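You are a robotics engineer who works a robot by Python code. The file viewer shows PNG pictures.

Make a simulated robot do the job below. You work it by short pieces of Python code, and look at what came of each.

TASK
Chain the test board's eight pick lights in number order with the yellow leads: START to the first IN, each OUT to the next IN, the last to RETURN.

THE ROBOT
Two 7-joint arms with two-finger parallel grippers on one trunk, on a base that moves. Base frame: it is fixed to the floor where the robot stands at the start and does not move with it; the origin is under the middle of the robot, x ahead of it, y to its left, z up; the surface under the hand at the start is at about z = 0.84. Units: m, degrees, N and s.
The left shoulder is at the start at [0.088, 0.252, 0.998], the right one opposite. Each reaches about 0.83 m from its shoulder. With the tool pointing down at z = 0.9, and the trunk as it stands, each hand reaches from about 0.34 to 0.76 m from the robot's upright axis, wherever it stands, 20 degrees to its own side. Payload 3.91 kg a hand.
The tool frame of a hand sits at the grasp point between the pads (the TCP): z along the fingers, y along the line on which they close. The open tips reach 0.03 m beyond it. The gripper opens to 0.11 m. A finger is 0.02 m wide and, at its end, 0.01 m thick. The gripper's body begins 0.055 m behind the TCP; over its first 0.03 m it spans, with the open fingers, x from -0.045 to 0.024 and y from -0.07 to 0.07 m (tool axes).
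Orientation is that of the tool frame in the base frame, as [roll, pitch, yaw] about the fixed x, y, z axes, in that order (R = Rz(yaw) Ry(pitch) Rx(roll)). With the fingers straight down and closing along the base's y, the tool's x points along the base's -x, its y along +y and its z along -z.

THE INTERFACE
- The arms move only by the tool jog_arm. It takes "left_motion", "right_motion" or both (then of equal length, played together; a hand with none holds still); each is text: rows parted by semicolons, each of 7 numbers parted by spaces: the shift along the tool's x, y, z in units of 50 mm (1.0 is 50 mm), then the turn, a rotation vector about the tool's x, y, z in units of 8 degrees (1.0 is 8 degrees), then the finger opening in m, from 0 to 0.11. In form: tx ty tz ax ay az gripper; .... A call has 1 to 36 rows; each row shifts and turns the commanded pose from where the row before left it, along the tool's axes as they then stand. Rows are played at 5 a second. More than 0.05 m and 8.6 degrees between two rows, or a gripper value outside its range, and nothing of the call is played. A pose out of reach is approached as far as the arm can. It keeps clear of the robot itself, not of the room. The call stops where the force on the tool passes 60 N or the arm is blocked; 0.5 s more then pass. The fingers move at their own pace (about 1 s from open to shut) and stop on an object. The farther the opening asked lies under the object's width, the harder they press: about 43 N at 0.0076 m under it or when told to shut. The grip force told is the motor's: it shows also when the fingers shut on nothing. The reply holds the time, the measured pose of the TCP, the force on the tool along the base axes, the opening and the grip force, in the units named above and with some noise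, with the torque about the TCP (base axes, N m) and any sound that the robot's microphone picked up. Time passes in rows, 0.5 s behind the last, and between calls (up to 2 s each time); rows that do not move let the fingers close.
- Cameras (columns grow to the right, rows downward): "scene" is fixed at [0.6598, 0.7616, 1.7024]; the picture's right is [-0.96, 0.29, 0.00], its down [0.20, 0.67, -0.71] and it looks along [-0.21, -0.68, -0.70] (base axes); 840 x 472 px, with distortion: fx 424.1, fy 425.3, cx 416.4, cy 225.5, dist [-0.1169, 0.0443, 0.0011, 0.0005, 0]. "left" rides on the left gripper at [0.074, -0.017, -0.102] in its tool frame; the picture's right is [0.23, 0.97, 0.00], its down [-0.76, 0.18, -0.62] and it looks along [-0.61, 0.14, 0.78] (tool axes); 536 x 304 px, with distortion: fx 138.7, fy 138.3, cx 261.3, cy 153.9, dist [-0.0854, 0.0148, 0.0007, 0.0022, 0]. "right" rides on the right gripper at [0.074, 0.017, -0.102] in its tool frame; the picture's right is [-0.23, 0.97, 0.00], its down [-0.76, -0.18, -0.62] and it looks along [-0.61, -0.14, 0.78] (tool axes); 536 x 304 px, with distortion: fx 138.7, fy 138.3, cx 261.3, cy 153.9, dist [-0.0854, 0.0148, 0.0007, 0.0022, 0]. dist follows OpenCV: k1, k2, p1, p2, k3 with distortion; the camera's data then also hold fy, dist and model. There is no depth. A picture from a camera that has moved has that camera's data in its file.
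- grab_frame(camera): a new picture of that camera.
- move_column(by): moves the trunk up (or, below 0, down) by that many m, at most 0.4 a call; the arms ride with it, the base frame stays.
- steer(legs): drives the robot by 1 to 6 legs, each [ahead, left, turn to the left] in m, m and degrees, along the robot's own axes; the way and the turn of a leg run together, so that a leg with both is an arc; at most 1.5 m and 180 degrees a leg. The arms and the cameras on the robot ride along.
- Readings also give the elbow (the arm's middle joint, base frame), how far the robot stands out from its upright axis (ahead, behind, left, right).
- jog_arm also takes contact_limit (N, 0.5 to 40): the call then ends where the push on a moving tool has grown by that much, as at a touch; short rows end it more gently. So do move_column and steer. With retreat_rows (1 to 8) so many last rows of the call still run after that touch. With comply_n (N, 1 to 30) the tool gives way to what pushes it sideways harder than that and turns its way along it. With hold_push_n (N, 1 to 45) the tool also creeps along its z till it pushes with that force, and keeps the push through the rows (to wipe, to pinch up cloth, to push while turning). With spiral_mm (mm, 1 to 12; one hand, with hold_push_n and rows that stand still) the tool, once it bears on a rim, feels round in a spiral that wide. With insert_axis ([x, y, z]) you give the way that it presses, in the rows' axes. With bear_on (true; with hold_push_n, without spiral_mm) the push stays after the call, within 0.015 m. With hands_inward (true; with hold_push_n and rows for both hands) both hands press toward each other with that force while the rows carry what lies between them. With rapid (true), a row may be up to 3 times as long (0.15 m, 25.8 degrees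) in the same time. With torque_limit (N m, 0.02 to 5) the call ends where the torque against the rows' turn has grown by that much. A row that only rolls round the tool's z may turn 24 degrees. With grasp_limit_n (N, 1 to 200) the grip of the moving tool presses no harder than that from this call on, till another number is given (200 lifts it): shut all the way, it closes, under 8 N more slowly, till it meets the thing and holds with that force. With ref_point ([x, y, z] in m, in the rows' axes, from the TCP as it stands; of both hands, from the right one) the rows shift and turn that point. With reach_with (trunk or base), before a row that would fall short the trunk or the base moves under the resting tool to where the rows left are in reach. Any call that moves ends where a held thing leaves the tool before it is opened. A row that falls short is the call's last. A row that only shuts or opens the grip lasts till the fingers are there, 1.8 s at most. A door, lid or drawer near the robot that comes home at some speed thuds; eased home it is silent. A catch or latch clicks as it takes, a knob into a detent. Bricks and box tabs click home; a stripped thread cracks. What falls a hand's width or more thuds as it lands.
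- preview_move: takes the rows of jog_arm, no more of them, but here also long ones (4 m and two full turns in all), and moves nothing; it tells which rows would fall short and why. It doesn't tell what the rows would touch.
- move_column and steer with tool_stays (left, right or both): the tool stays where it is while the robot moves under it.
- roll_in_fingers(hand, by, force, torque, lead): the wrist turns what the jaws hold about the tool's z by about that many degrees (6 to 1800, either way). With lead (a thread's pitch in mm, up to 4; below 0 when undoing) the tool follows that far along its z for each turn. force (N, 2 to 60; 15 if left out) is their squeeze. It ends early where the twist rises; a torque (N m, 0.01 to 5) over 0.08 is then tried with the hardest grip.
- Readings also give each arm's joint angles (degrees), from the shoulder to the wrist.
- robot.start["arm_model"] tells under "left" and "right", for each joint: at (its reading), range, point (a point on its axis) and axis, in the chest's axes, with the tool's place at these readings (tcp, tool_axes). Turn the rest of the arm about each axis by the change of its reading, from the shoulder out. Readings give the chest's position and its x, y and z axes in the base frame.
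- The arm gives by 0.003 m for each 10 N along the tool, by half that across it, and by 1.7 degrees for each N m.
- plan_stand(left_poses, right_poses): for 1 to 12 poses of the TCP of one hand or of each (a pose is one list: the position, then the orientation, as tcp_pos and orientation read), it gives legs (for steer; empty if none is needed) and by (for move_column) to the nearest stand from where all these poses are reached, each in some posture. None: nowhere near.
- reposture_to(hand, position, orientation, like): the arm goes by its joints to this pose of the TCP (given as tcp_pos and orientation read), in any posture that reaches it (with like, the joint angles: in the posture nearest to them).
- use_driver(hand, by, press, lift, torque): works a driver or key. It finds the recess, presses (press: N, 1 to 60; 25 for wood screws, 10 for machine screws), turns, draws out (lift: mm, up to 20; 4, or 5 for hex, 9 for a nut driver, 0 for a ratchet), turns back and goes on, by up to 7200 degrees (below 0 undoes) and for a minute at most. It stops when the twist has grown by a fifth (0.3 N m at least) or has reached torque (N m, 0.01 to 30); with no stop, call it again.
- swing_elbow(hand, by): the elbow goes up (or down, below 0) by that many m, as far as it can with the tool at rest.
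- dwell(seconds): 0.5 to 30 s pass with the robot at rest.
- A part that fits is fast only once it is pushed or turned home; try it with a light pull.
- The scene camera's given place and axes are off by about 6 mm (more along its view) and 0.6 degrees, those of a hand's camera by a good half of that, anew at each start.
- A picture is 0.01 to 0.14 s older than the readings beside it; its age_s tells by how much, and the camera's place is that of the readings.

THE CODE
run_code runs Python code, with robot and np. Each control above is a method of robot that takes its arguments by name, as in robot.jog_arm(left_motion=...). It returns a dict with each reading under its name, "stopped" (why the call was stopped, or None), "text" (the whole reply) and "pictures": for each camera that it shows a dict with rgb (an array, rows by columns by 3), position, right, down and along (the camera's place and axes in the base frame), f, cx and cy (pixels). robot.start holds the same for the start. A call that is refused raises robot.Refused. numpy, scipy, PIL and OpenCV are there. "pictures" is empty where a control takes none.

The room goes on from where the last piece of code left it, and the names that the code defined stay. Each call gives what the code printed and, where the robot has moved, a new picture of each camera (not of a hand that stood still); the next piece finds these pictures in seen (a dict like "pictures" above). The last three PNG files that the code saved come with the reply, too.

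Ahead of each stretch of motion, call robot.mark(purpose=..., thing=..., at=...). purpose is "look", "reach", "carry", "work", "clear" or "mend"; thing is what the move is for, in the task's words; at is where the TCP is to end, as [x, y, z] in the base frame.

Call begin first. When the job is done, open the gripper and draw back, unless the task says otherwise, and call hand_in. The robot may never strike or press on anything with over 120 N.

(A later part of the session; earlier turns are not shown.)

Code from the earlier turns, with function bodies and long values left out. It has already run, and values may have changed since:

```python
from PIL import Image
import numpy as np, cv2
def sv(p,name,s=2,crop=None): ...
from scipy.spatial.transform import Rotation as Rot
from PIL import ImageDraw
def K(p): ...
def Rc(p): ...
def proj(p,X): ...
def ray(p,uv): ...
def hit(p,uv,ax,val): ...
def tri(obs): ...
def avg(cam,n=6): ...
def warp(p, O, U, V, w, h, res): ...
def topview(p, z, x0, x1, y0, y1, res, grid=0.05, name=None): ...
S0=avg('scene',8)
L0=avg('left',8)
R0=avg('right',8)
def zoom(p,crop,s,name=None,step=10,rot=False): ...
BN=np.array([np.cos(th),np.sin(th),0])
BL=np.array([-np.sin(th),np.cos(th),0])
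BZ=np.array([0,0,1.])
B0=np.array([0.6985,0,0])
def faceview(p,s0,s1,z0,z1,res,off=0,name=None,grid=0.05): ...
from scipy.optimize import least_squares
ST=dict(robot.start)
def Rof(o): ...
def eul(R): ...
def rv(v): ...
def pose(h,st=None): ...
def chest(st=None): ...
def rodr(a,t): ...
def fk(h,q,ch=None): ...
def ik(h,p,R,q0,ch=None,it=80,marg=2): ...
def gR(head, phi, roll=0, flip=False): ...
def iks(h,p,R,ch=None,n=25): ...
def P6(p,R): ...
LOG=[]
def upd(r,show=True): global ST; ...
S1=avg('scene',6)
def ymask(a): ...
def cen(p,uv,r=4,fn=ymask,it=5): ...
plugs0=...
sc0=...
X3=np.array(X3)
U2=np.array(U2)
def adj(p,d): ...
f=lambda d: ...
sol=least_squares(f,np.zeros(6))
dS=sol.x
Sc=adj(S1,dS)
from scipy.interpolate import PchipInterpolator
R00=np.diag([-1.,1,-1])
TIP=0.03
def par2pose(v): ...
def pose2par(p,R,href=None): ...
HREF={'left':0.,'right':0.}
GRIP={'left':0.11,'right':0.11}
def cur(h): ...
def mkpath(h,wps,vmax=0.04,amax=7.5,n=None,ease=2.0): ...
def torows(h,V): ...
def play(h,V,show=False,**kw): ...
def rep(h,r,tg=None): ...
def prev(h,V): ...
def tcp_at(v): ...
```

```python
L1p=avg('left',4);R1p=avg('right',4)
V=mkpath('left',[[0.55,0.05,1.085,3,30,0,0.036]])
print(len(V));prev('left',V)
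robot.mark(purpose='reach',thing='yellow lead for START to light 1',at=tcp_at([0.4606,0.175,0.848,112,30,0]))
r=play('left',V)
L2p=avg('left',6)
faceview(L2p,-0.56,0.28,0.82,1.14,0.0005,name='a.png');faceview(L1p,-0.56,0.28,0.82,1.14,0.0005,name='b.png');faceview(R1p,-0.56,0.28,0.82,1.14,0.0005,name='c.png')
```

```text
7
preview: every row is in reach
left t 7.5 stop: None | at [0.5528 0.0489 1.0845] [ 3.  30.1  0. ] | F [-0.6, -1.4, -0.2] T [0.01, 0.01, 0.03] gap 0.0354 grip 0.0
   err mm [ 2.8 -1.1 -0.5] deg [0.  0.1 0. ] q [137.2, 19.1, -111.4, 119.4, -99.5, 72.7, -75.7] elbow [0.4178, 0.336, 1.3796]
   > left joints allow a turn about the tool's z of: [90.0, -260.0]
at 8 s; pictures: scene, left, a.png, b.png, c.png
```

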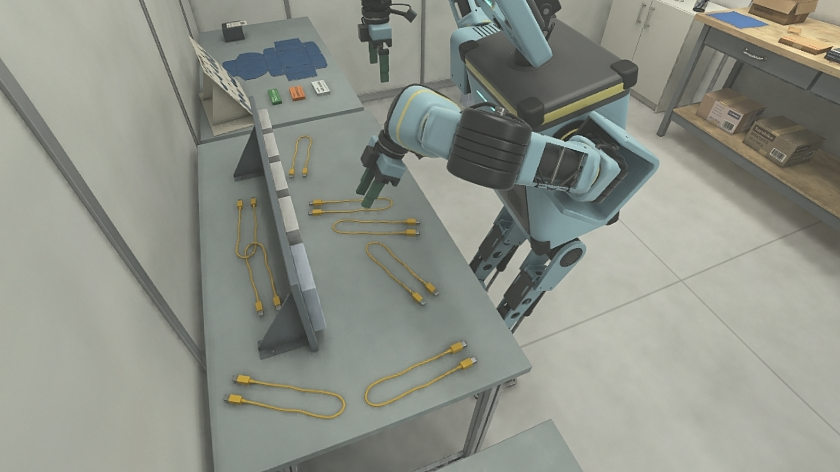

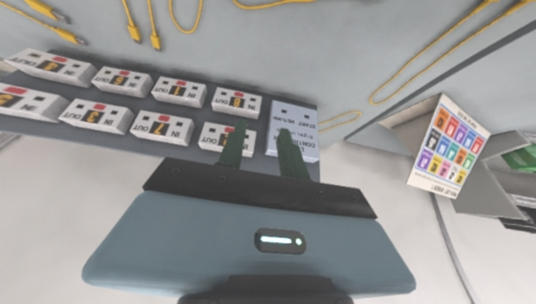

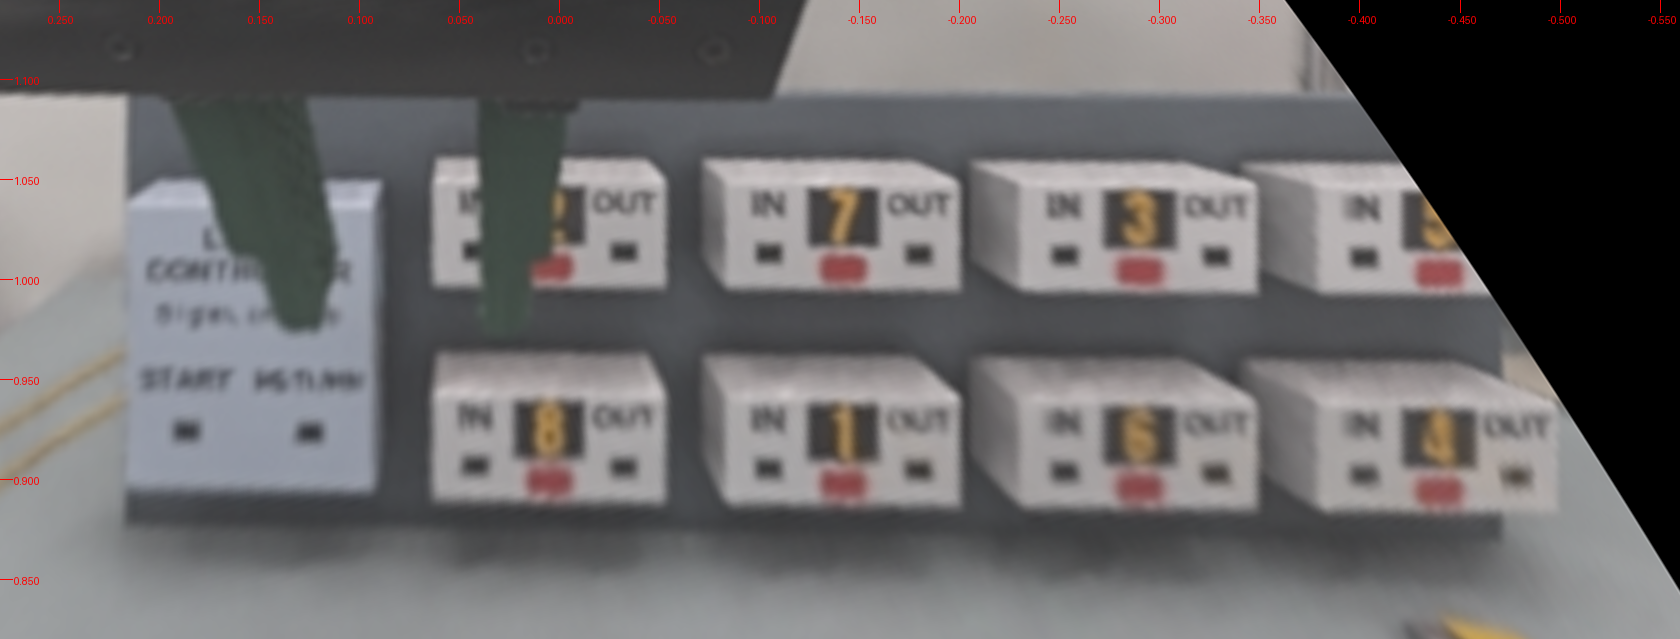

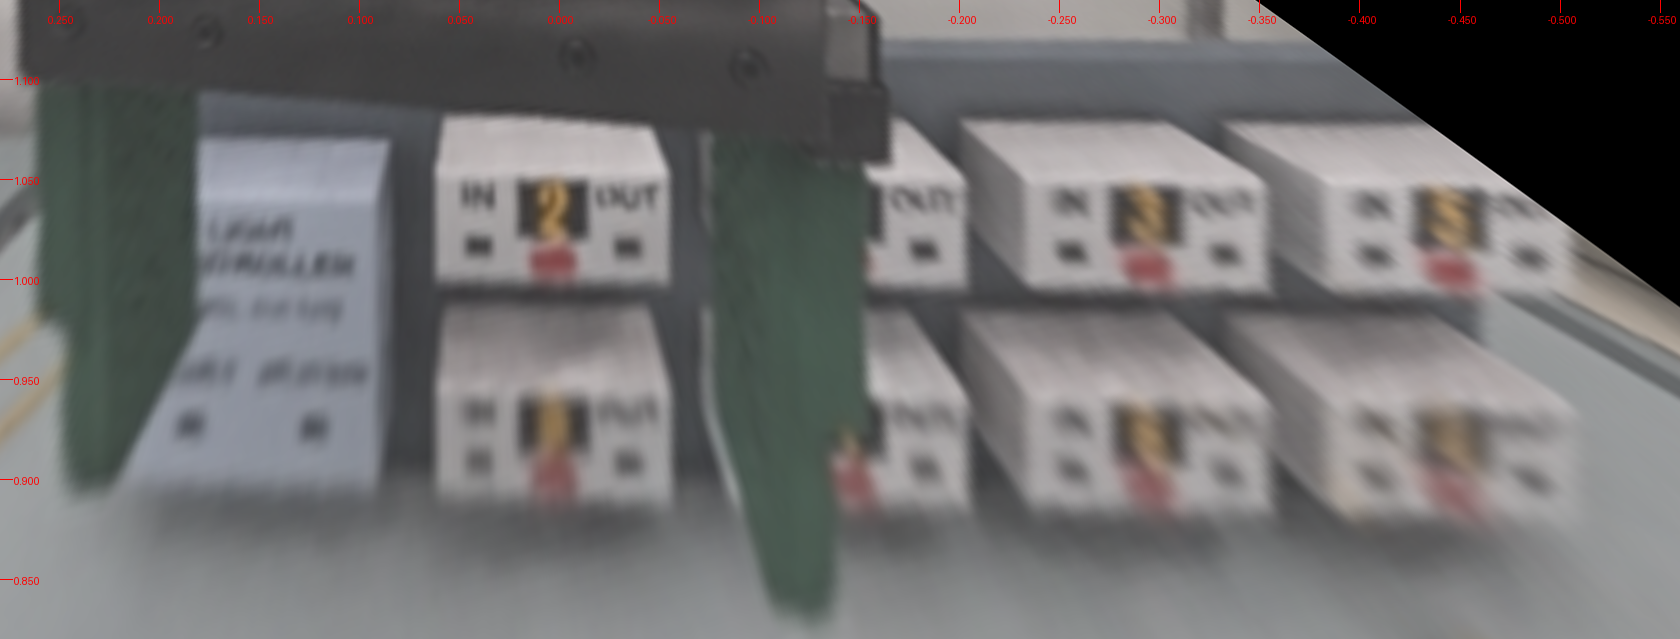

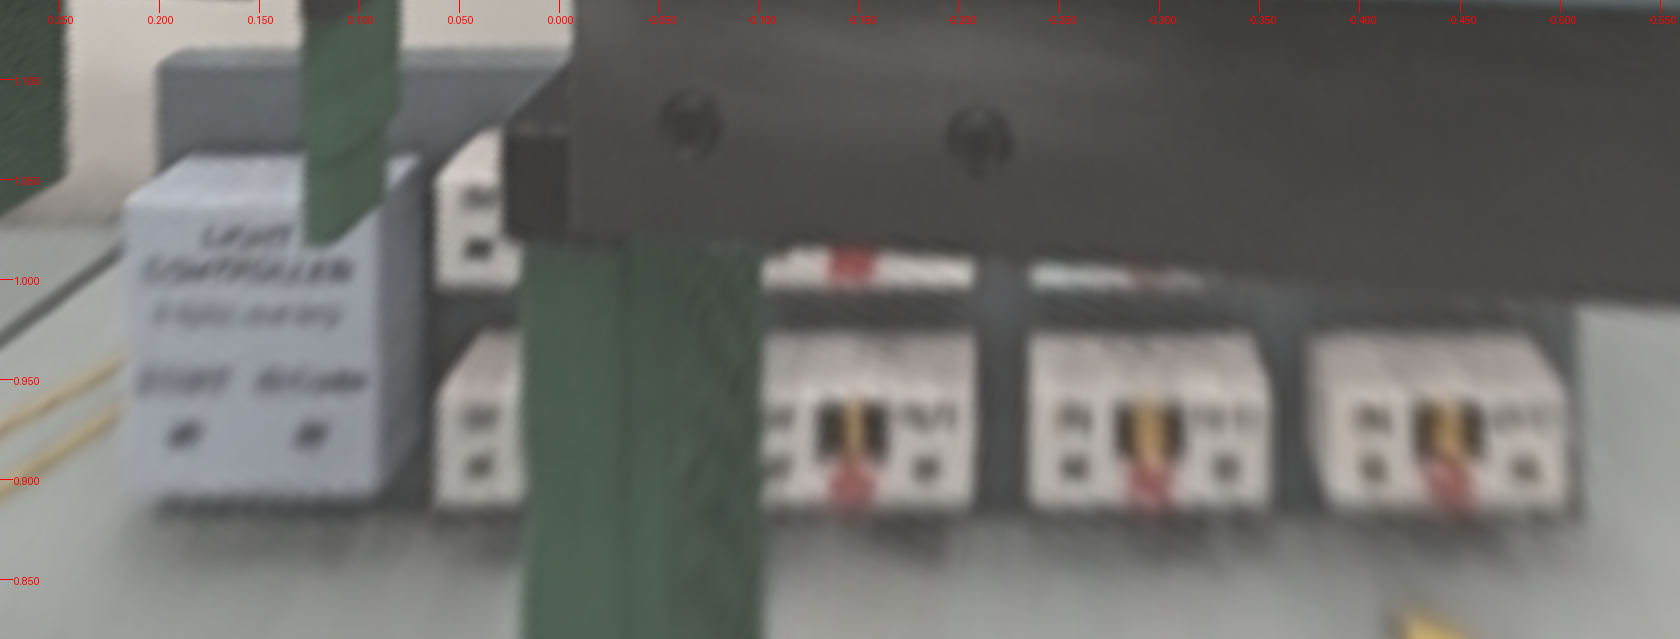

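```python
print(r['text'])
for nm,p,st,h in [('L0',L0,LOG and robot.start,'left'),('R0',R0,robot.start,'right'),('L2p',L2p,ST,'left'),('R1p',R1p,LOG[1],'right'),('L1p',L1p,LOG[1],'left')]:
    pp,R=pose(h,st); print(nm,R.T@(p['position']-pp),(Rc(p)@R).ravel())
p=robot.grab_frame(camera='left')['pictures']['left'];print(p['position'],L2p['position'],r['pictures']['left']['position'])
zoom(L2p,(130,80,330,170),8,'a.png')
```

```text
t: 7.5
left_tcp_pos: [0.5378, 0.0481, 1.1105]
left_orientation: [-180.0, 30.1, -177.0]
left_contact_force: [-0.6, -1.4, -0.2]
left_wrist_torque: [0.01, 0.01, 0.03]
left_finger_gap: 0.0354
left_grip_force: 0.0
left_joint angles: [137.2, 19.1, -111.4, 119.4, -99.5, 72.7, -75.7]
left_elbow: [0.4178, 0.336, 1.3796]
right_tcp_pos: [0.4252, -0.2818, 1.2524]
right_orientation: [179.9, 0.0, -179.9]
right_contact_force: [0.6, 0.1, 0.3]
right_wrist_torque: [0.01, -0.01, 0.01]
right_finger_gap: 0.1102
right_grip_force: 0.0
right_joint angles: [12.1, 138.3, 26.2, 121.1, 140.3, -79.2, 39.6]
right_elbow: [0.1781, -0.4653, 1.4751]
left joints allow a turn about the tool's z of: [90.0, -260.0]
trunk travel left (down, up): [-0.477, 0.037]
robot x, y, heading: [0.102, 0.002, 0.1]
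stands out: [0.463, 0.28, 0.401, 0.543]
chest position: [0.1125, -0.0008, 1.2267]
chest axes: [[0.9608, -0.0008, -0.2773], [0.0008, 1.0, 0.0], [0.2773, -0.0002, 0.9608]]
L0 [ 0.0746 -0.0159 -0.1021] [ 0.2259  0.9742 -0.0003 -0.7615  0.1764 -0.6237 -0.6075  0.1411  0.7816]
R0 [ 0.0728  0.0178 -0.1018] [-0.2281  0.9736  0.0018 -0.7613 -0.1772 -0.6237 -0.607  -0.1436  0.7816]
L2p [ 0.0757 -0.016  -0.1018] [ 0.2283  0.9736  0.0015 -0.7607  0.1793 -0.6239 -0.6077  0.1413  0.7815]
R1p [ 0.0738  0.0196 -0.1007] [-0.2304  0.9731  0.0021 -0.7612 -0.1789 -0.6234 -0.6062 -0.1452  0.7819]
L1p [ 0.0733 -0.018  -0.1015] [ 0.2278  0.9737  0.0011 -0.7617  0.1789 -0.6228 -0.6066  0.141   0.7824]
Traceback (most recent call last):
  File "code12", line 5, in <module>
    p=robot.grab_frame(camera='left')['pictures']['left'];print(p['position'],L2p['position'],r['pictures']['left']['position'])
                                                                                              ~~~~~~~~~~~~~^^^^^^^^
KeyError: 'left'
at 8 s; pictures: none, as the robot has not moved
```

```python
def mount(h):
    sg=1 if h=='left' else -1; a=np.radians(13.15)*sg; b=np.radians(38.58)
    right=np.array([np.sin(a),np.cos(a),0]); f=np.array([-np.cos(a),np.sin(a),0])
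    along=f*np.sin(b)+np.array([0,0,1])*np.cos(b); down=np.cross(along,right)
    return np.array([0.074,-0.017*sg,-0.102]),np.array([right,down,along])
print(mount('left'),mount('right'))
def campose(h,p):
    t,M=mount(h); R=Rc(p).T@M
    return p['position']-R@t,R
PC={}
def pose(h,st=None):
    if st is not None: return np.array(st[h+'_tcp_pos'],float),Rof(st[h+'_orientation'])
    if h not in PC or PC[h][0]!=len(LOG):
        p=robot.grab_frame(camera=h)['pictures'][h]; PC[h]=(len(LOG),campose(h,p))
    return PC[h][1]
print(cur('left'))
def plugfit0(p,x,y,z=0.845):
    return hit(p,cen(p,proj(p,[x,y,z]),4),2,z)
topview(L1p,0.845,0.38,0.58,-0.06,0.24,0.0003,name='a.png')
topview(Sc,0.845,0.38,0.58,-0.06,0.24,0.0003,name='b.png')
def hover(x,y,z,hd,phi,back,up=0,g=0.036,roll=0):
    R=par2pose([0,0,0,hd,phi,roll])[1]
    return np.r_[np.array([x,y,z+up])-R[:,2]*back,hd,phi,roll,g]
w=hover(0.4606,0.1752,0.848,113,30,0.035)
V=mkpath('left',[[0.50,0.12,0.97,65,30,0,0.036],w]);print(len(V),w);prev('left',V)
```

```text
(array([ 0.074, -0.017, -0.102]), array([[ 0.2275,  0.9738,  0.    ],
       [-0.7612,  0.1778, -0.6236],
       [-0.6073,  0.1419,  0.7817]])) (array([ 0.074,  0.017, -0.102]), array([[-0.2275,  0.9738,  0.    ],
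       [-0.7612, -0.1778, -0.6236],
       [-0.6073, -0.1419,  0.7817]]))
[ 0.5514  0.0497  1.0836  2.9996 30.1405 -0.0934]
17 [  0.4674   0.1591   0.8783 113.      30.       0.       0.036 ]
preview: every row is in reach
at 8 s; pictures: scene, a.png, b.png
```

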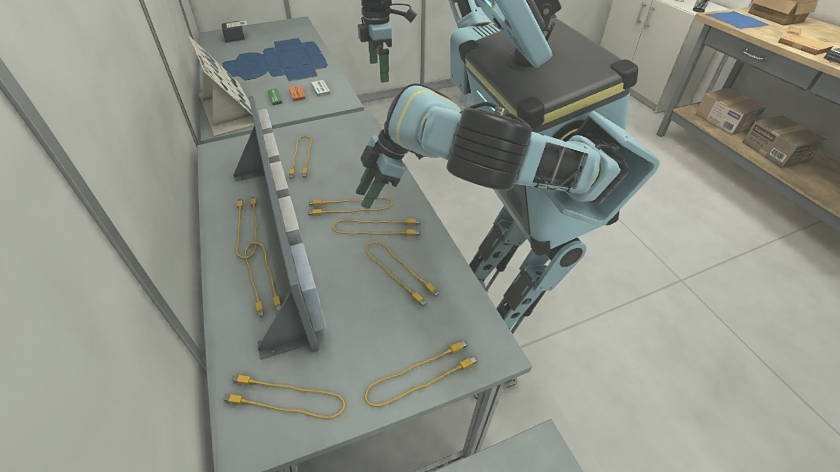

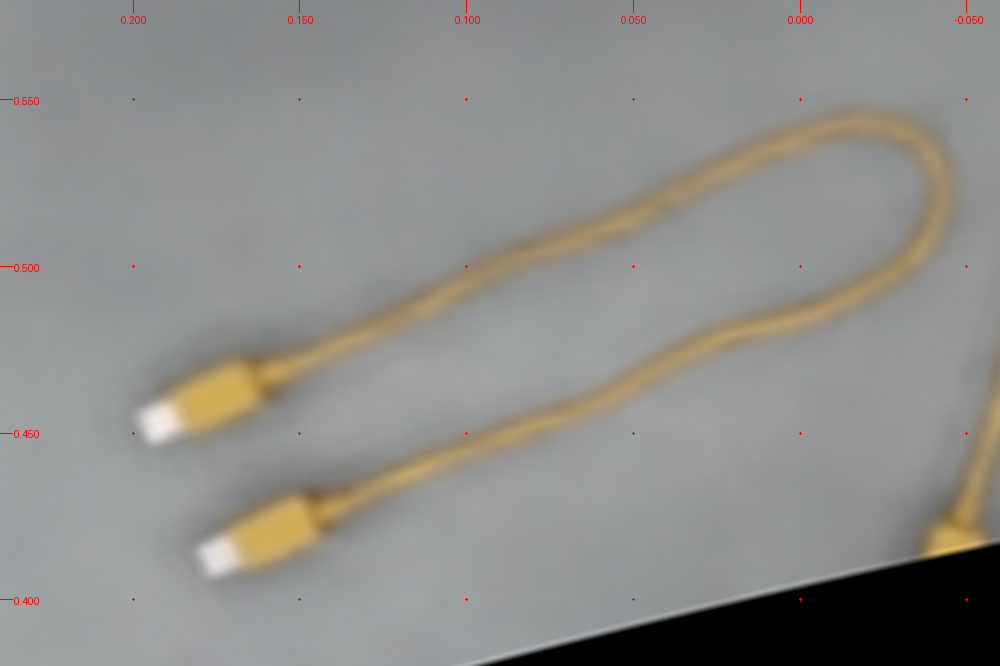

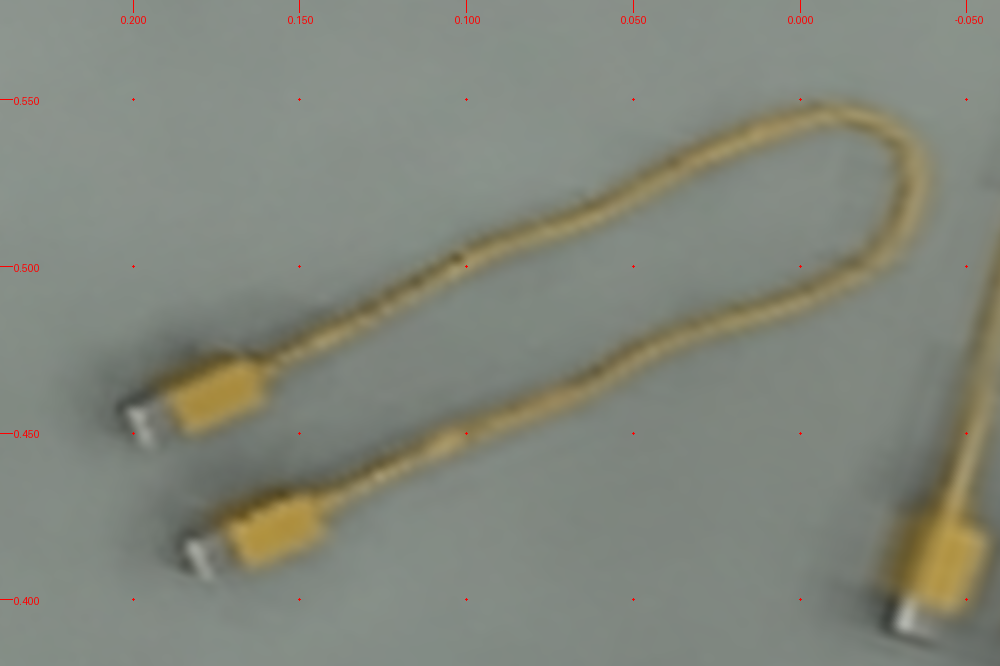

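```python
r=play('left',V)
A1=avg('left',6)
topview(A1,0.845,0.40,0.50,0.12,0.23,0.0001,grid=0.01,name='a.png')
zoom(A1,(190,60,340,170),9,'b.png')
```

```text
left t 11.3 stop: None | at [0.4675 0.1603 0.8782] [112.9  30.3   0. ] | F [0.3, 0.0, 0.4] T [-0.01, 0.01, 0.0] gap 0.0354 grip 0.1
   err mm [ 0.1  1.2 -0.1] deg [-0.1  0.3  0. ] q [112.7, 13.6, -126.1, 101.3, -80.4, 83.9, 15.1] elbow [0.4613, 0.3059, 1.2451]
   > left joints allow a turn about the tool's z of: [180.0, -160.0]
at 11 s; pictures: scene, left, a.png, b.png
```

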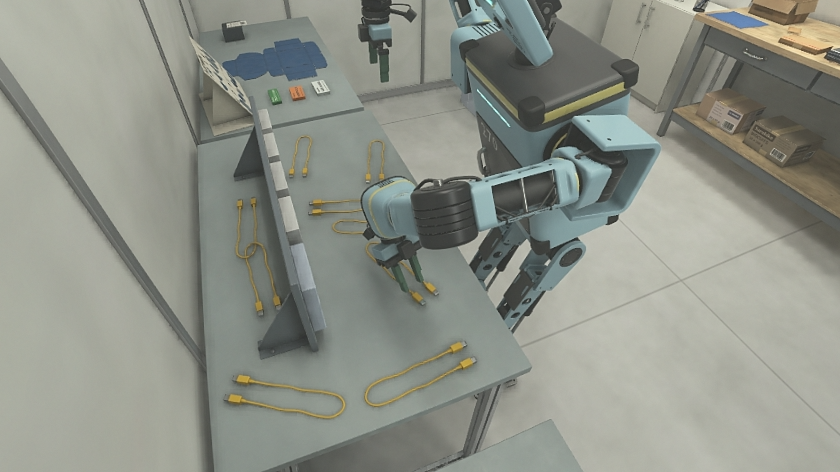

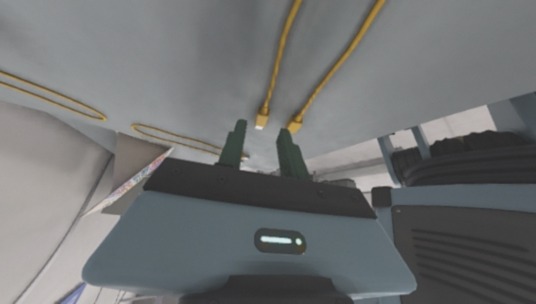

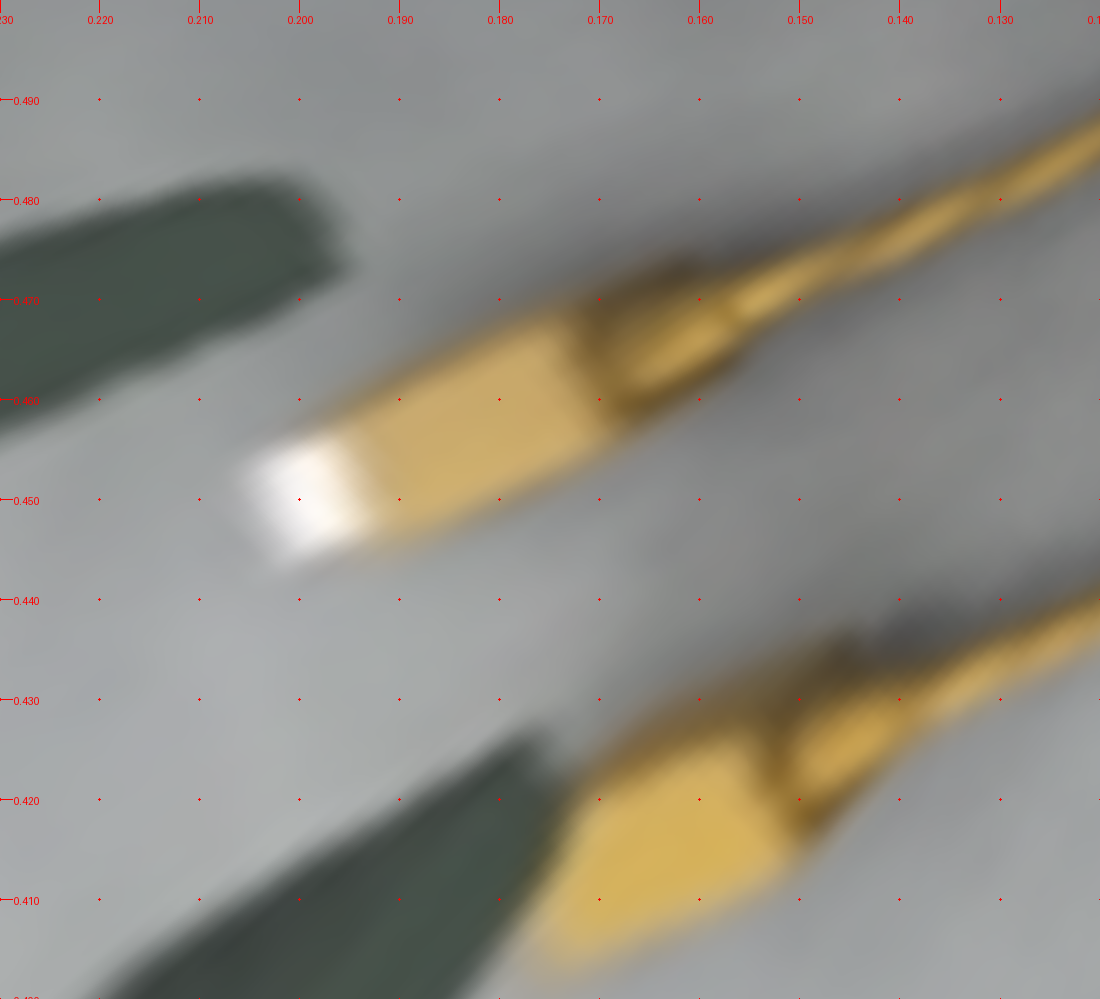

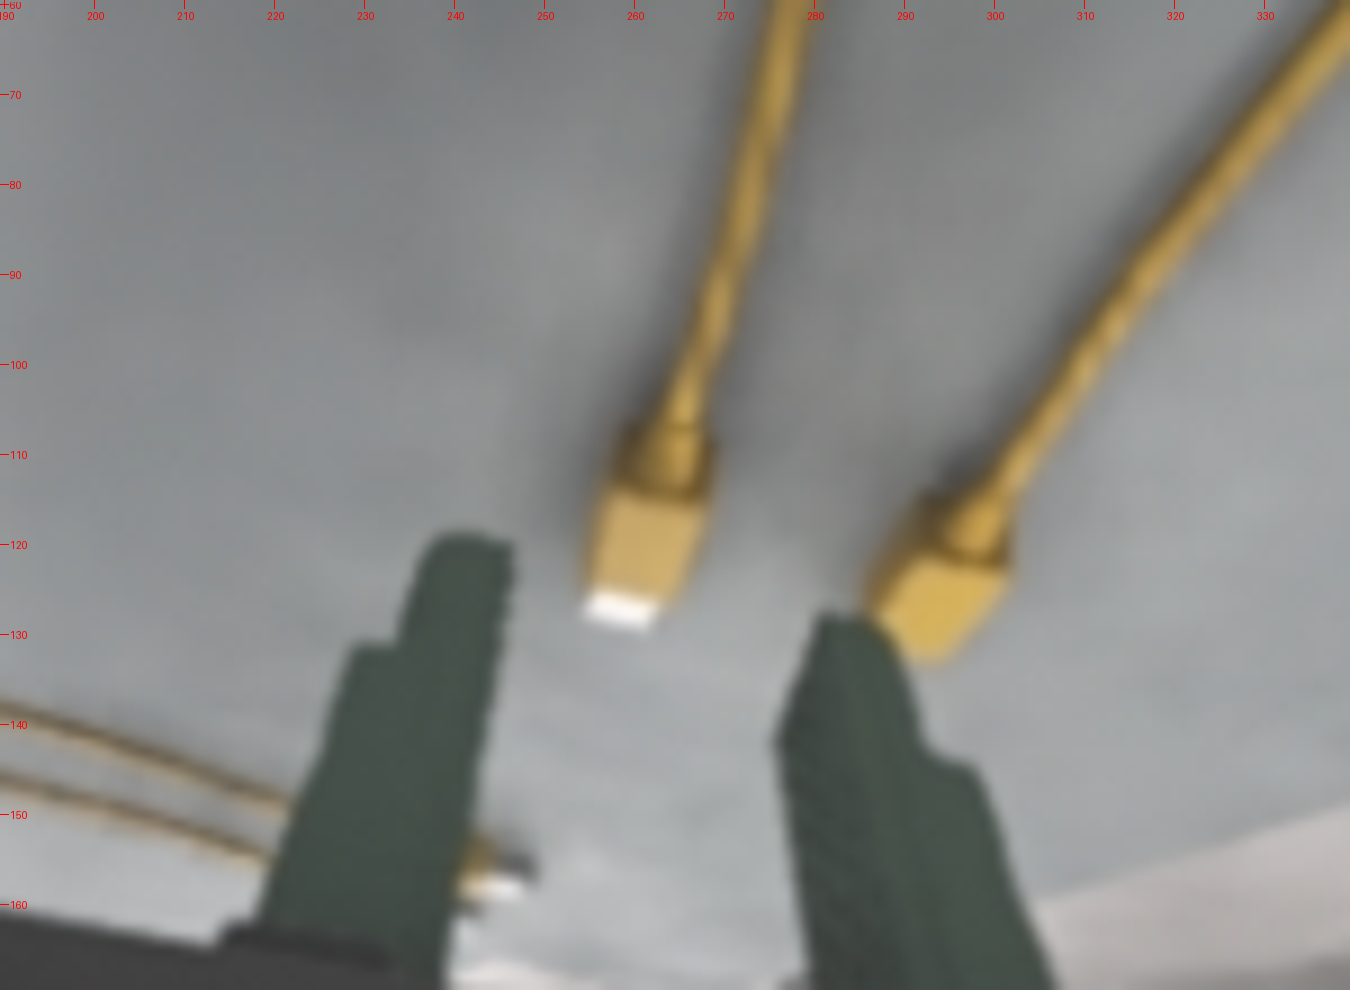

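```python
DH={'left':np.zeros(6),'right':np.zeros(6)}
def cal(h,p,d=None):
    # corrected camera; d = shift (tool axes) and turn (tool axes)
    d=DH[h] if d is None else d
    if 'tool' not in p: p['tool']=campose(h,p)
    pp,R=p['tool']; t,M=mount(h); q=dict(p)
    q['position']=pp+R@(t+d[:3]); q['right'],q['down'],q['along']=(R@rv(d[3:])@M.T).T
    return q
def tproj(h,p,Xt,d=None):
    q=cal(h,p,d); pp,R=q['tool']; return proj(q,pp+np.asarray(Xt)@R.T)
print(tproj('left',A1,[[0.01,-0.0177,0.03],[-0.01,-0.0177,0.03],[0.01,0.0177,0.03],[-0.01,0.0177,0.03]]))
print(tproj('left',L0,[[0.01,-0.055,0.03],[-0.01,-0.055,0.03],[0.01,0.055,0.03],[-0.01,0.055,0.03]]))
print(tproj('right',R0,[[0.01,-0.055,0.03],[-0.01,-0.055,0.03],[0.01,0.055,0.03],[-0.01,0.055,0.03]]))
a=zoom(L1p,(185,100,230,140),16,step=5);b=zoom(L0,(290,125,335,165),16,step=5)
im=Image.new('RGB',(1440,1280));im.paste(a,(0,0));im.paste(b,(720,0))
a=zoom(R1p,(185,125,230,165),16,step=5);b=zoom(R1p,(300,102,345,142),16,step=5);im.paste(a,(0,640));im.paste(b,(720,640));im.save('a.png')
```

```text
[[246.5258 121.2683]
 [243.5553 137.3587]
 [279.3889 128.2039]
 [274.0885 143.307 ]]
[[210.1313 113.9372]
 [209.889  130.9356]
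 [311.3811 135.2418]
 [304.0601 149.2587]]
[[211.4739 135.3024]
 [218.7168 149.2715]
 [312.7825 113.8016]
 [312.9887 130.8581]]
at 11 s; pictures: a.png
```

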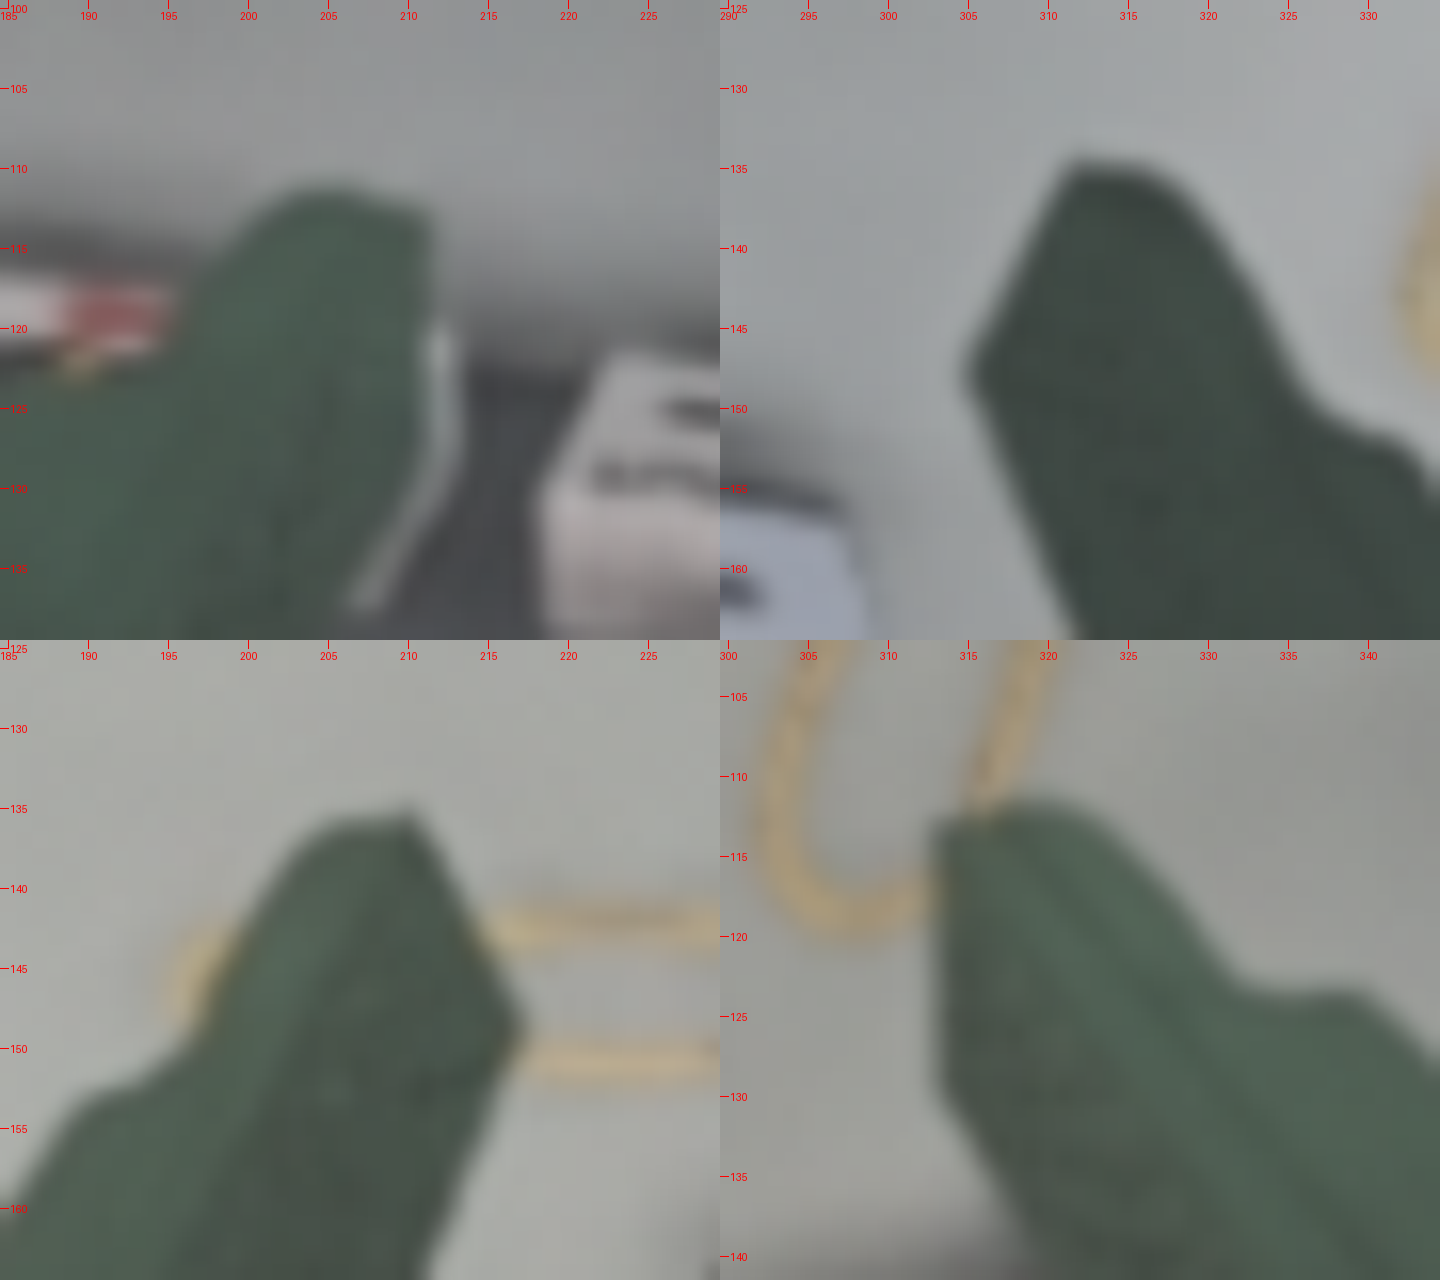

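```python
COL={'8':(0,0),'1':(1,0),'6':(2,0),'4':(3,0),'2':(0,1),'7':(1,1),'3':(2,1),'5':(3,1)}
SN=['START','RETURN']+[n+e for n in COL for e in ('IN','OUT')]
# x0,yaw(rad),s0,pitch,half,zlow,zup,sSTART,sRET,zc,offc
BP=np.array([0.6985,np.radians(4.6),0.005,0.148,0.037,0.906,1.013,0.187,0.125,0.923,0.0])
def bframe(b=None):
    b=BP if b is None else b
    return np.array([b[0],0,0]),np.array([np.cos(b[1]),np.sin(b[1]),0]),np.array([-np.sin(b[1]),np.cos(b[1]),0])
def sock(n,b=None):
    b=BP if b is None else b
    O,N,Lv=bframe(b)
    if n in('START','RETURN'): return O+Lv*(b[7] if n=='START' else b[8])+BZ*b[9]+N*b[10]
    c,rw=COL[n[0]]
    return O+Lv*(b[2]-c*b[3]+(b[4] if n[1:]=='IN' else -b[4]))+BZ*b[5+rw]
def sockobs(h,p,n,dbg=False):
    # centroid of the dark opening, found in a face-on resampling; returns pixel
    q=cal(h,p); O,N,Lv=bframe(); X=sock(n); res=0.0005; hw=44; hh=34
    g=p['fl'].mean(2).astype(np.float32)
    for it in range(3):
        ii,jj=np.meshgrid(np.arange(-hw,hw+1),np.arange(-hh,hh+1))
        P=X-ii[...,None]*res*Lv-jj[...,None]*res*BZ
        uv=proj(q,P).astype(np.float32)
        if not np.isfinite(uv).all() or uv[...,0].min()<1 or uv[...,0].max()>534 or uv[...,1].min()<1 or uv[...,1].max()>302: return None
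        a=cv2.remap(g,uv[...,0],uv[...,1],cv2.INTER_CUBIC)
        inner=(np.abs(ii)<=24)&(np.abs(jj)<=20); ring=(np.abs(ii)<=28)&(np.abs(jj)<=23)&~((np.abs(ii)<=23)&(np.abs(jj)<=19))
        bg=np.median(a[ring]); mn=a[inner].min(); w=np.clip((bg-a)-0.35*(bg-mn),0,None)*inner
        if w.sum()<=0: return None
        X=X-(w*ii).sum()/w.sum()*res*Lv-(w*jj).sum()/w.sum()*res*BZ
    ok=(bg>110) and (bg-mn>35) and (a[ring].min()>bg-0.35*(bg-mn))
    if dbg: return proj(q,X),ok,X,a
    return proj(q,X) if ok else None
OBS=[]
def addobs(h,p,names=None,wt=1):
    out=[]
    for n in names or SN:
        uv=sockobs(h,p,n)
        if uv is not None and np.linalg.norm(uv-proj(cal(h,p),sock(n)))<3.5: OBS.append((h,{k:v for k,v in p.items() if k not in('rgb','fl')},n,uv,wt)); out.append(n)
    return out
for h,p in [('left',L0),('left',L1p),('left',L2p),('right',R0),('right',R1p)]: print(addobs(h,p))
FT={'left':(L0,[(211.6,112.7),(211.2,129.2),(311.3,134.2),(304.6,147.8)]),'right':(R0,[(210.3,134.6),(217.6,148.8),(312.7,112.6),(313.2,129.8)])}
FX=np.array([[0.01,-0.055,0.03],[-0.01,-0.055,0.03],[0.01,0.055,0.03],[-0.01,0.055,0.03]])
def bundle(show=True):
    global BP,B0,BN,BL
    def f(x):
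        b=x[:11];d={'left':x[11:17],'right':x[17:23]};o=[]
        for h,p,n,uv,wt in OBS: o.append((proj(cal(h,p,d[h]),sock(n,b))-uv)/0.2*wt)
        for h in d:
            o.append((tproj(h,FT[h][0],FX,d[h])-np.array(FT[h][1])).ravel()/0.35); o.append(d[h][:3]/0.002); o.append(d[h][3:]/0.005)
        return np.concatenate(o)
    s=least_squares(f,np.r_[BP,DH['left'],DH['right']],loss='soft_l1',x_scale=0.001)
    BP=s.x[:11];DH['left']=s.x[11:17];DH['right']=s.x[17:23]; B0,BN,BL=bframe()
    sd=np.sqrt(np.diag(np.linalg.inv(s.jac.T@s.jac)))
    if show:
        print('BP',BP,'yaw',np.degrees(BP[1]));print('sd',sd[:11]);print(DH,sd[11:]);print('rms px',np.sqrt(np.mean((s.fun[:2*len(OBS)]*.2)**2)),'fingers',np.round(s.fun[2*len(OBS):],1))
    return s
s=bundle()
for (h,p,n,uv,wt),e in zip(OBS,s.fun[:2*len(OBS)].reshape(-1,2)*.2): print(h,np.round(p['position'],2),n,np.round(e,2))
```

```text
['START', 'RETURN', '8IN', '8OUT', '6IN', '6OUT', '4IN', '4OUT', '3OUT', '5IN', '5OUT']
['START', 'RETURN', '8IN', '8OUT', '1OUT', '6IN', '6OUT', '4IN', '4OUT', '2IN', '2OUT', '7OUT', '3IN', '3OUT', '5IN']
['START', 'RETURN', '8IN', '8OUT', '1IN', '1OUT', '6IN', '6OUT', '4IN', '4OUT', '2OUT', '7IN', '7OUT', '3IN', '3OUT', '5IN']
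['START', 'RETURN', '1IN']
['START', 'RETURN', '8IN', '1OUT', '6IN', '6OUT', '4OUT']
BP [0.7039 0.0814 0.0044 0.1497 0.0379 0.9062 1.0157 0.1905 0.1269 0.9213 0.0006] yaw 4.665399831484161
sd [0.0005 0.0012 0.0004 0.0003 0.0001 0.0006 0.0004 0.0009 0.0007 0.0013 0.0011]
{'left': array([ 0.0001, -0.0013, -0.0029,  0.0011, -0.0048, -0.0096]), 'right': array([-0.0007,  0.0004,  0.0016,  0.0013, -0.0082, -0.0009])} [0.0004 0.0003 0.0005 0.001  0.0016 0.001  0.0004 0.0003 0.0005 0.0014 0.0016 0.0013]
rms px 0.16392852729694798 fingers [ 0.8 -1.9  0.4 -1.  -0.3 -0.4 -2.2  0.2  0.  -0.6 -1.5  0.2 -1.  -1.9 -0.  -0.5  0.3 -0.8  0.3  0.2 -0.7  0.5 -0.3  0.2  0.8  0.3 -1.6 -0.2]
left [0.4  0.02 1.28] START [-0.26 -0.17]
left [0.4  0.02 1.28] RETURN [-0.13 -0.14]
left [0.4  0.02 1.28] 8IN [-0.12 -0.16]
left [0.4  0.02 1.28] 8OUT [-0.14 -0.03]
left [0.4  0.02 1.28] 6IN [-0.12  0.05]
left [0.4  0.02 1.28] 6OUT [-0.05  0.04]
left [0.4  0.02 1.28] 4IN [-0.16 -0.02]
left [0.4  0.02 1.28] 4OUT [-0.01  0.04]
left [0.4  0.02 1.28] 3OUT [-0.17 -0.03]
left [0.4  0.02 1.28] 5IN [-0.01  0.07]
left [0.4  0.02 1.28] 5OUT [0.09 0.1 ]
left [0.5  0.02 1.28] START [0.21 0.07]
left [0.5  0.02 1.28] RETURN [0.2  0.14]
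left [0.5  0.02 1.28] 8IN [0.35 0.09]
left [0.5  0.02 1.28] 8OUT [0.32 0.01]
left [0.5  0.02 1.28] 1OUT [0.25 0.03]
left [0.5  0.02 1.28] 6IN [ 0.27 -0.04]
left [0.5  0.02 1.28] 6OUT [0.43 0.05]
left [0.5  0.02 1.28] 4IN [0.17 0.11]
left [0.5  0.02 1.28] 4OUT [0.29 0.08]
left [0.5  0.02 1.28] 2IN [0.22 0.16]
left [0.5  0.02 1.28] 2OUT [0.29 0.13]
left [0.5  0.02 1.28] 7OUT [0.21 0.02]
left [0.5  0.02 1.28] 3IN [0.24 0.02]
left [0.5  0.02 1.28] 3OUT [0.3  0.05]
left [0.5  0.02 1.28] 5IN [0.6  0.03]
left [0.42 0.03 1.16] START [-0.02  0.02]
left [0.42 0.03 1.16] RETURN [-0.03  0.06]
left [0.42 0.03 1.16] 8IN [0.03 0.12]
left [0.42 0.03 1.16] 8OUT [-0.11  0.07]
left [0.42 0.03 1.16] 1IN [-0.23 -0.01]
left [0.42 0.03 1.16] 1OUT [-0.17 -0.04]
left [0.42 0.03 1.16] 6IN [-0.27 -0.07]
left [0.42 0.03 1.16] 6OUT [-0.17 -0.07]
left [0.42 0.03 1.16] 4IN [-0.1  -0.12]
left [0.42 0.03 1.16] 4OUT [ 0.03 -0.13]
left [0.42 0.03 1.16] 2OUT [-0.29  0.12]
left [0.42 0.03 1.16] 7IN [-0.36  0.09]
left [0.42 0.03 1.16] 7OUT [-0.29  0.03]
left [0.42 0.03 1.16] 3IN [-0.29 -0.04]
left [0.42 0.03 1.16] 3OUT [-0.18 -0.09]
left [0.42 0.03 1.16] 5IN [ 0.02 -0.13]
right [ 0.25 -0.27  1.35] START [-0.09 -0.1 ]
right [ 0.25 -0.27  1.35] RETURN [-0.24  0.  ]
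right [ 0.25 -0.27  1.35] 1IN [-0.08 -0.06]
right [ 0.35 -0.27  1.35] START [0.09 0.  ]
right [ 0.35 -0.27  1.35] RETURN [ 0.11 -0.  ]
right [ 0.35 -0.27  1.35] 8IN [ 0.24 -0.06]
right [ 0.35 -0.27  1.35] 1OUT [-0.11  0.17]
right [ 0.35 -0.27  1.35] 6IN [0.01 0.04]
right [ 0.35 -0.27  1.35] 6OUT [0.01 0.04]
right [ 0.35 -0.27  1.35] 4OUT [0.04 0.13]
at 11 s; pictures: none, as the robot has not moved
```

```python
from scipy.ndimage import gaussian_filter
PL=dict(L=0.026,W=0.0145,H=0.011,nL=0.012,nW=0.0117,nH=0.008)
def boxpts(c,R,x0,x1,w,hh,dz=0):
    return np.array([c+R@np.array([x,y,z+dz]) for x in (x0,x1) for y in (-w/2,w/2) for z in (-hh/2,hh/2)])
EDG=[(0,1),(0,2),(1,3),(2,3),(4,5),(4,6),(5,7),(6,7),(0,4),(1,5),(2,6),(3,7)]
def Rplug(hd,pitch=0,roll=0): return Rot.from_euler('ZYX',[hd,-pitch,roll],degrees=True).as_matrix()
def drawbox(im,q,crop,s,P,col):
    d=ImageDraw.Draw(im); uv=(proj(q,P)-np.array(crop[:2])+.5)*s
    for a,b in EDG: d.line([tuple(uv[a]),tuple(uv[b])],fill=col)
def showplug(q,c,R,half=22,s=16,extra=None):
    u=proj(q,c); crop=(int(u[0])-half,int(u[1])-half,int(u[0])+half,int(u[1])+half)
    crop=(max(crop[0],0),max(crop[1],0),crop[2],crop[3])
    im=zoom(q,crop,s,step=5)
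    drawbox(im,q,crop,s,boxpts(c,R,-PL['L']/2,PL['L']/2,PL['W'],PL['H']),(0,0,255))
    drawbox(im,q,crop,s,boxpts(c,R,PL['L']/2,PL['L']/2+PL['nL'],PL['nW'],PL['nH']),(255,0,255))
    if extra is not None:
        for P in extra: drawbox(im,q,crop,s,P,(0,255,0))
    return im
def side(ims,name):
    im=Image.new('RGB',(sum(i.width for i in ims),max(i.height for i in ims)));x=0
    for i in ims: im.paste(i,(x,0));x+=i.width
    im.save(name)
qa=cal('left',A1)
cor=np.array([(257,113.7),(268.3,115.5),(254.2,124.7),(264.5,127.2),(258.7,105.8),(269.5,107.5)])
for z in (0.848,0.85,0.852,0.854):
    Q=hit(qa,cor[:4],2,z); print(z,Q.mean(0),np.linalg.norm(Q[0]-Q[1]),np.linalg.norm(Q[2]-Q[3]),np.linalg.norm(Q[0]-Q[2]),np.linalg.norm(Q[1]-Q[3]),Q[:2].mean(0))
for z in (0.838,0.84,0.842): print(z,hit(qa,cor[4:],2,z).mean(0))
for h,p in (('left',L0),('left',L1p),('right',R0),('right',R1p)): print(plugfit0(cal(h,p),0.4606,0.175,0.847))
c=np.array([0.4606,0.1752,0.8455])
side([showplug(qa,c,Rplug(113)),showplug(cal('left',L1p),c,Rplug(113),11,32)],'a.png')
```

```text
0.848 [0.458  0.1822 0.848 ] 0.01441095458309716 0.01535330425950017 0.02606573949992012 0.028339223479789424 [0.4639 0.1699 0.848 ]
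0.85 [0.4595 0.1797 0.85  ] 0.014147407391559874 0.015072523399698171 0.025589049881551335 0.02782095644096285 [0.4652 0.1677 0.85  ]
0.852 [0.4609 0.1773 0.852 ] 0.013883860200022559 0.014791742539896277 0.025112360263182504 0.027302689402136232 [0.4665 0.1654 0.852 ]
0.854 [0.4623 0.1748 0.854 ] 0.01362031300848532 0.01451096168009433 0.024635670644813746 0.026784422363309687 [0.4678 0.1631 0.854 ]
0.838 [0.4653 0.1668 0.838 ]
0.84 [0.4664 0.1648 0.84  ]
0.842 [0.4676 0.1628 0.842 ]
[0.4627 0.1739 0.847 ]
[0.4615 0.1729 0.847 ]
[0.4622 0.1747 0.847 ]
[0.4623 0.1739 0.847 ]
at 11 s; pictures: a.png
```

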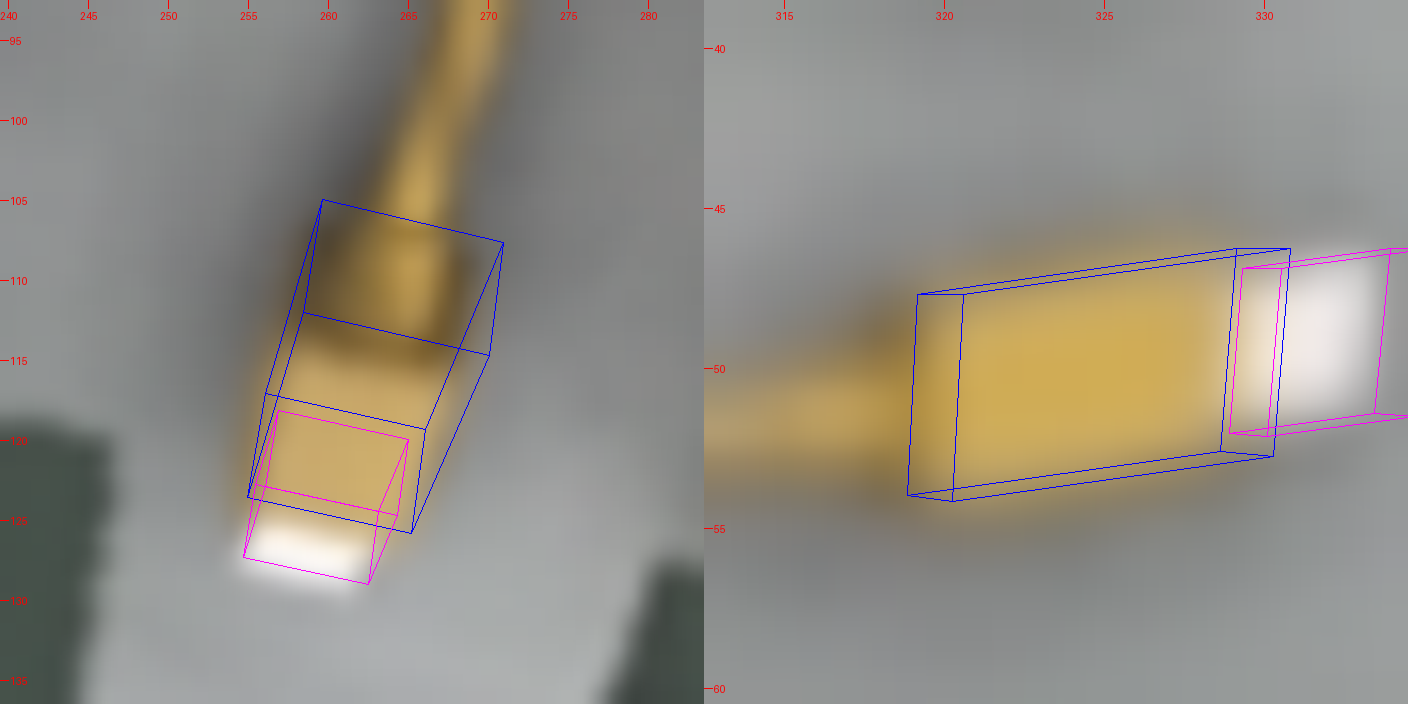

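```python
PL.update(L=0.0255,W=0.014,H=0.012)
ZP=0.8485
def dirv(hd): return np.array([np.cos(np.radians(hd)),np.sin(np.radians(hd)),0])
def grip(h,g,**kw):
    v=np.r_[cur(h),g]
    r=upd(robot.jog_arm(**{h+'_motion':'0 0 0 0 0 0 %.4f'%g},**kw),False); GRIP[h]=g; rep(h,r); return r
c=np.array([0.4622,0.1742,ZP]);hd=115
T=c-0.0015*dirv(hd)
V=mkpath('left',[np.r_[T,hd,30,0,0.030]],vmax=0.012,ease=1)
robot.mark(purpose='reach',thing='yellow lead for START to light 1',at=tcp_at(V[-1]))
r=play('left',V,contact_limit=5)
A2=avg('left',4)
side([showplug(cal('left',A2),c,Rplug(hd),32,12)],'a.png')
```

```text
left t 13.0 stop: None | at [0.4622 0.1735 0.8496] [115.1  29.7   0.2] | F [0.6, 0.4, 0.0] T [0.02, 0.0, 0.01] gap 0.0296 grip 0.2
   err mm [-0.6  0.7  1.1] deg [ 0.1 -0.3  0.2] q [109.8, 15.2, -128.0, 100.8, -83.0, 81.2, 16.3] elbow [0.4592, 0.3163, 1.2285]
   > left joints allow a turn about the tool's z of: [180.0, -160.0]
at 13 s; pictures: scene, left, a.png
```

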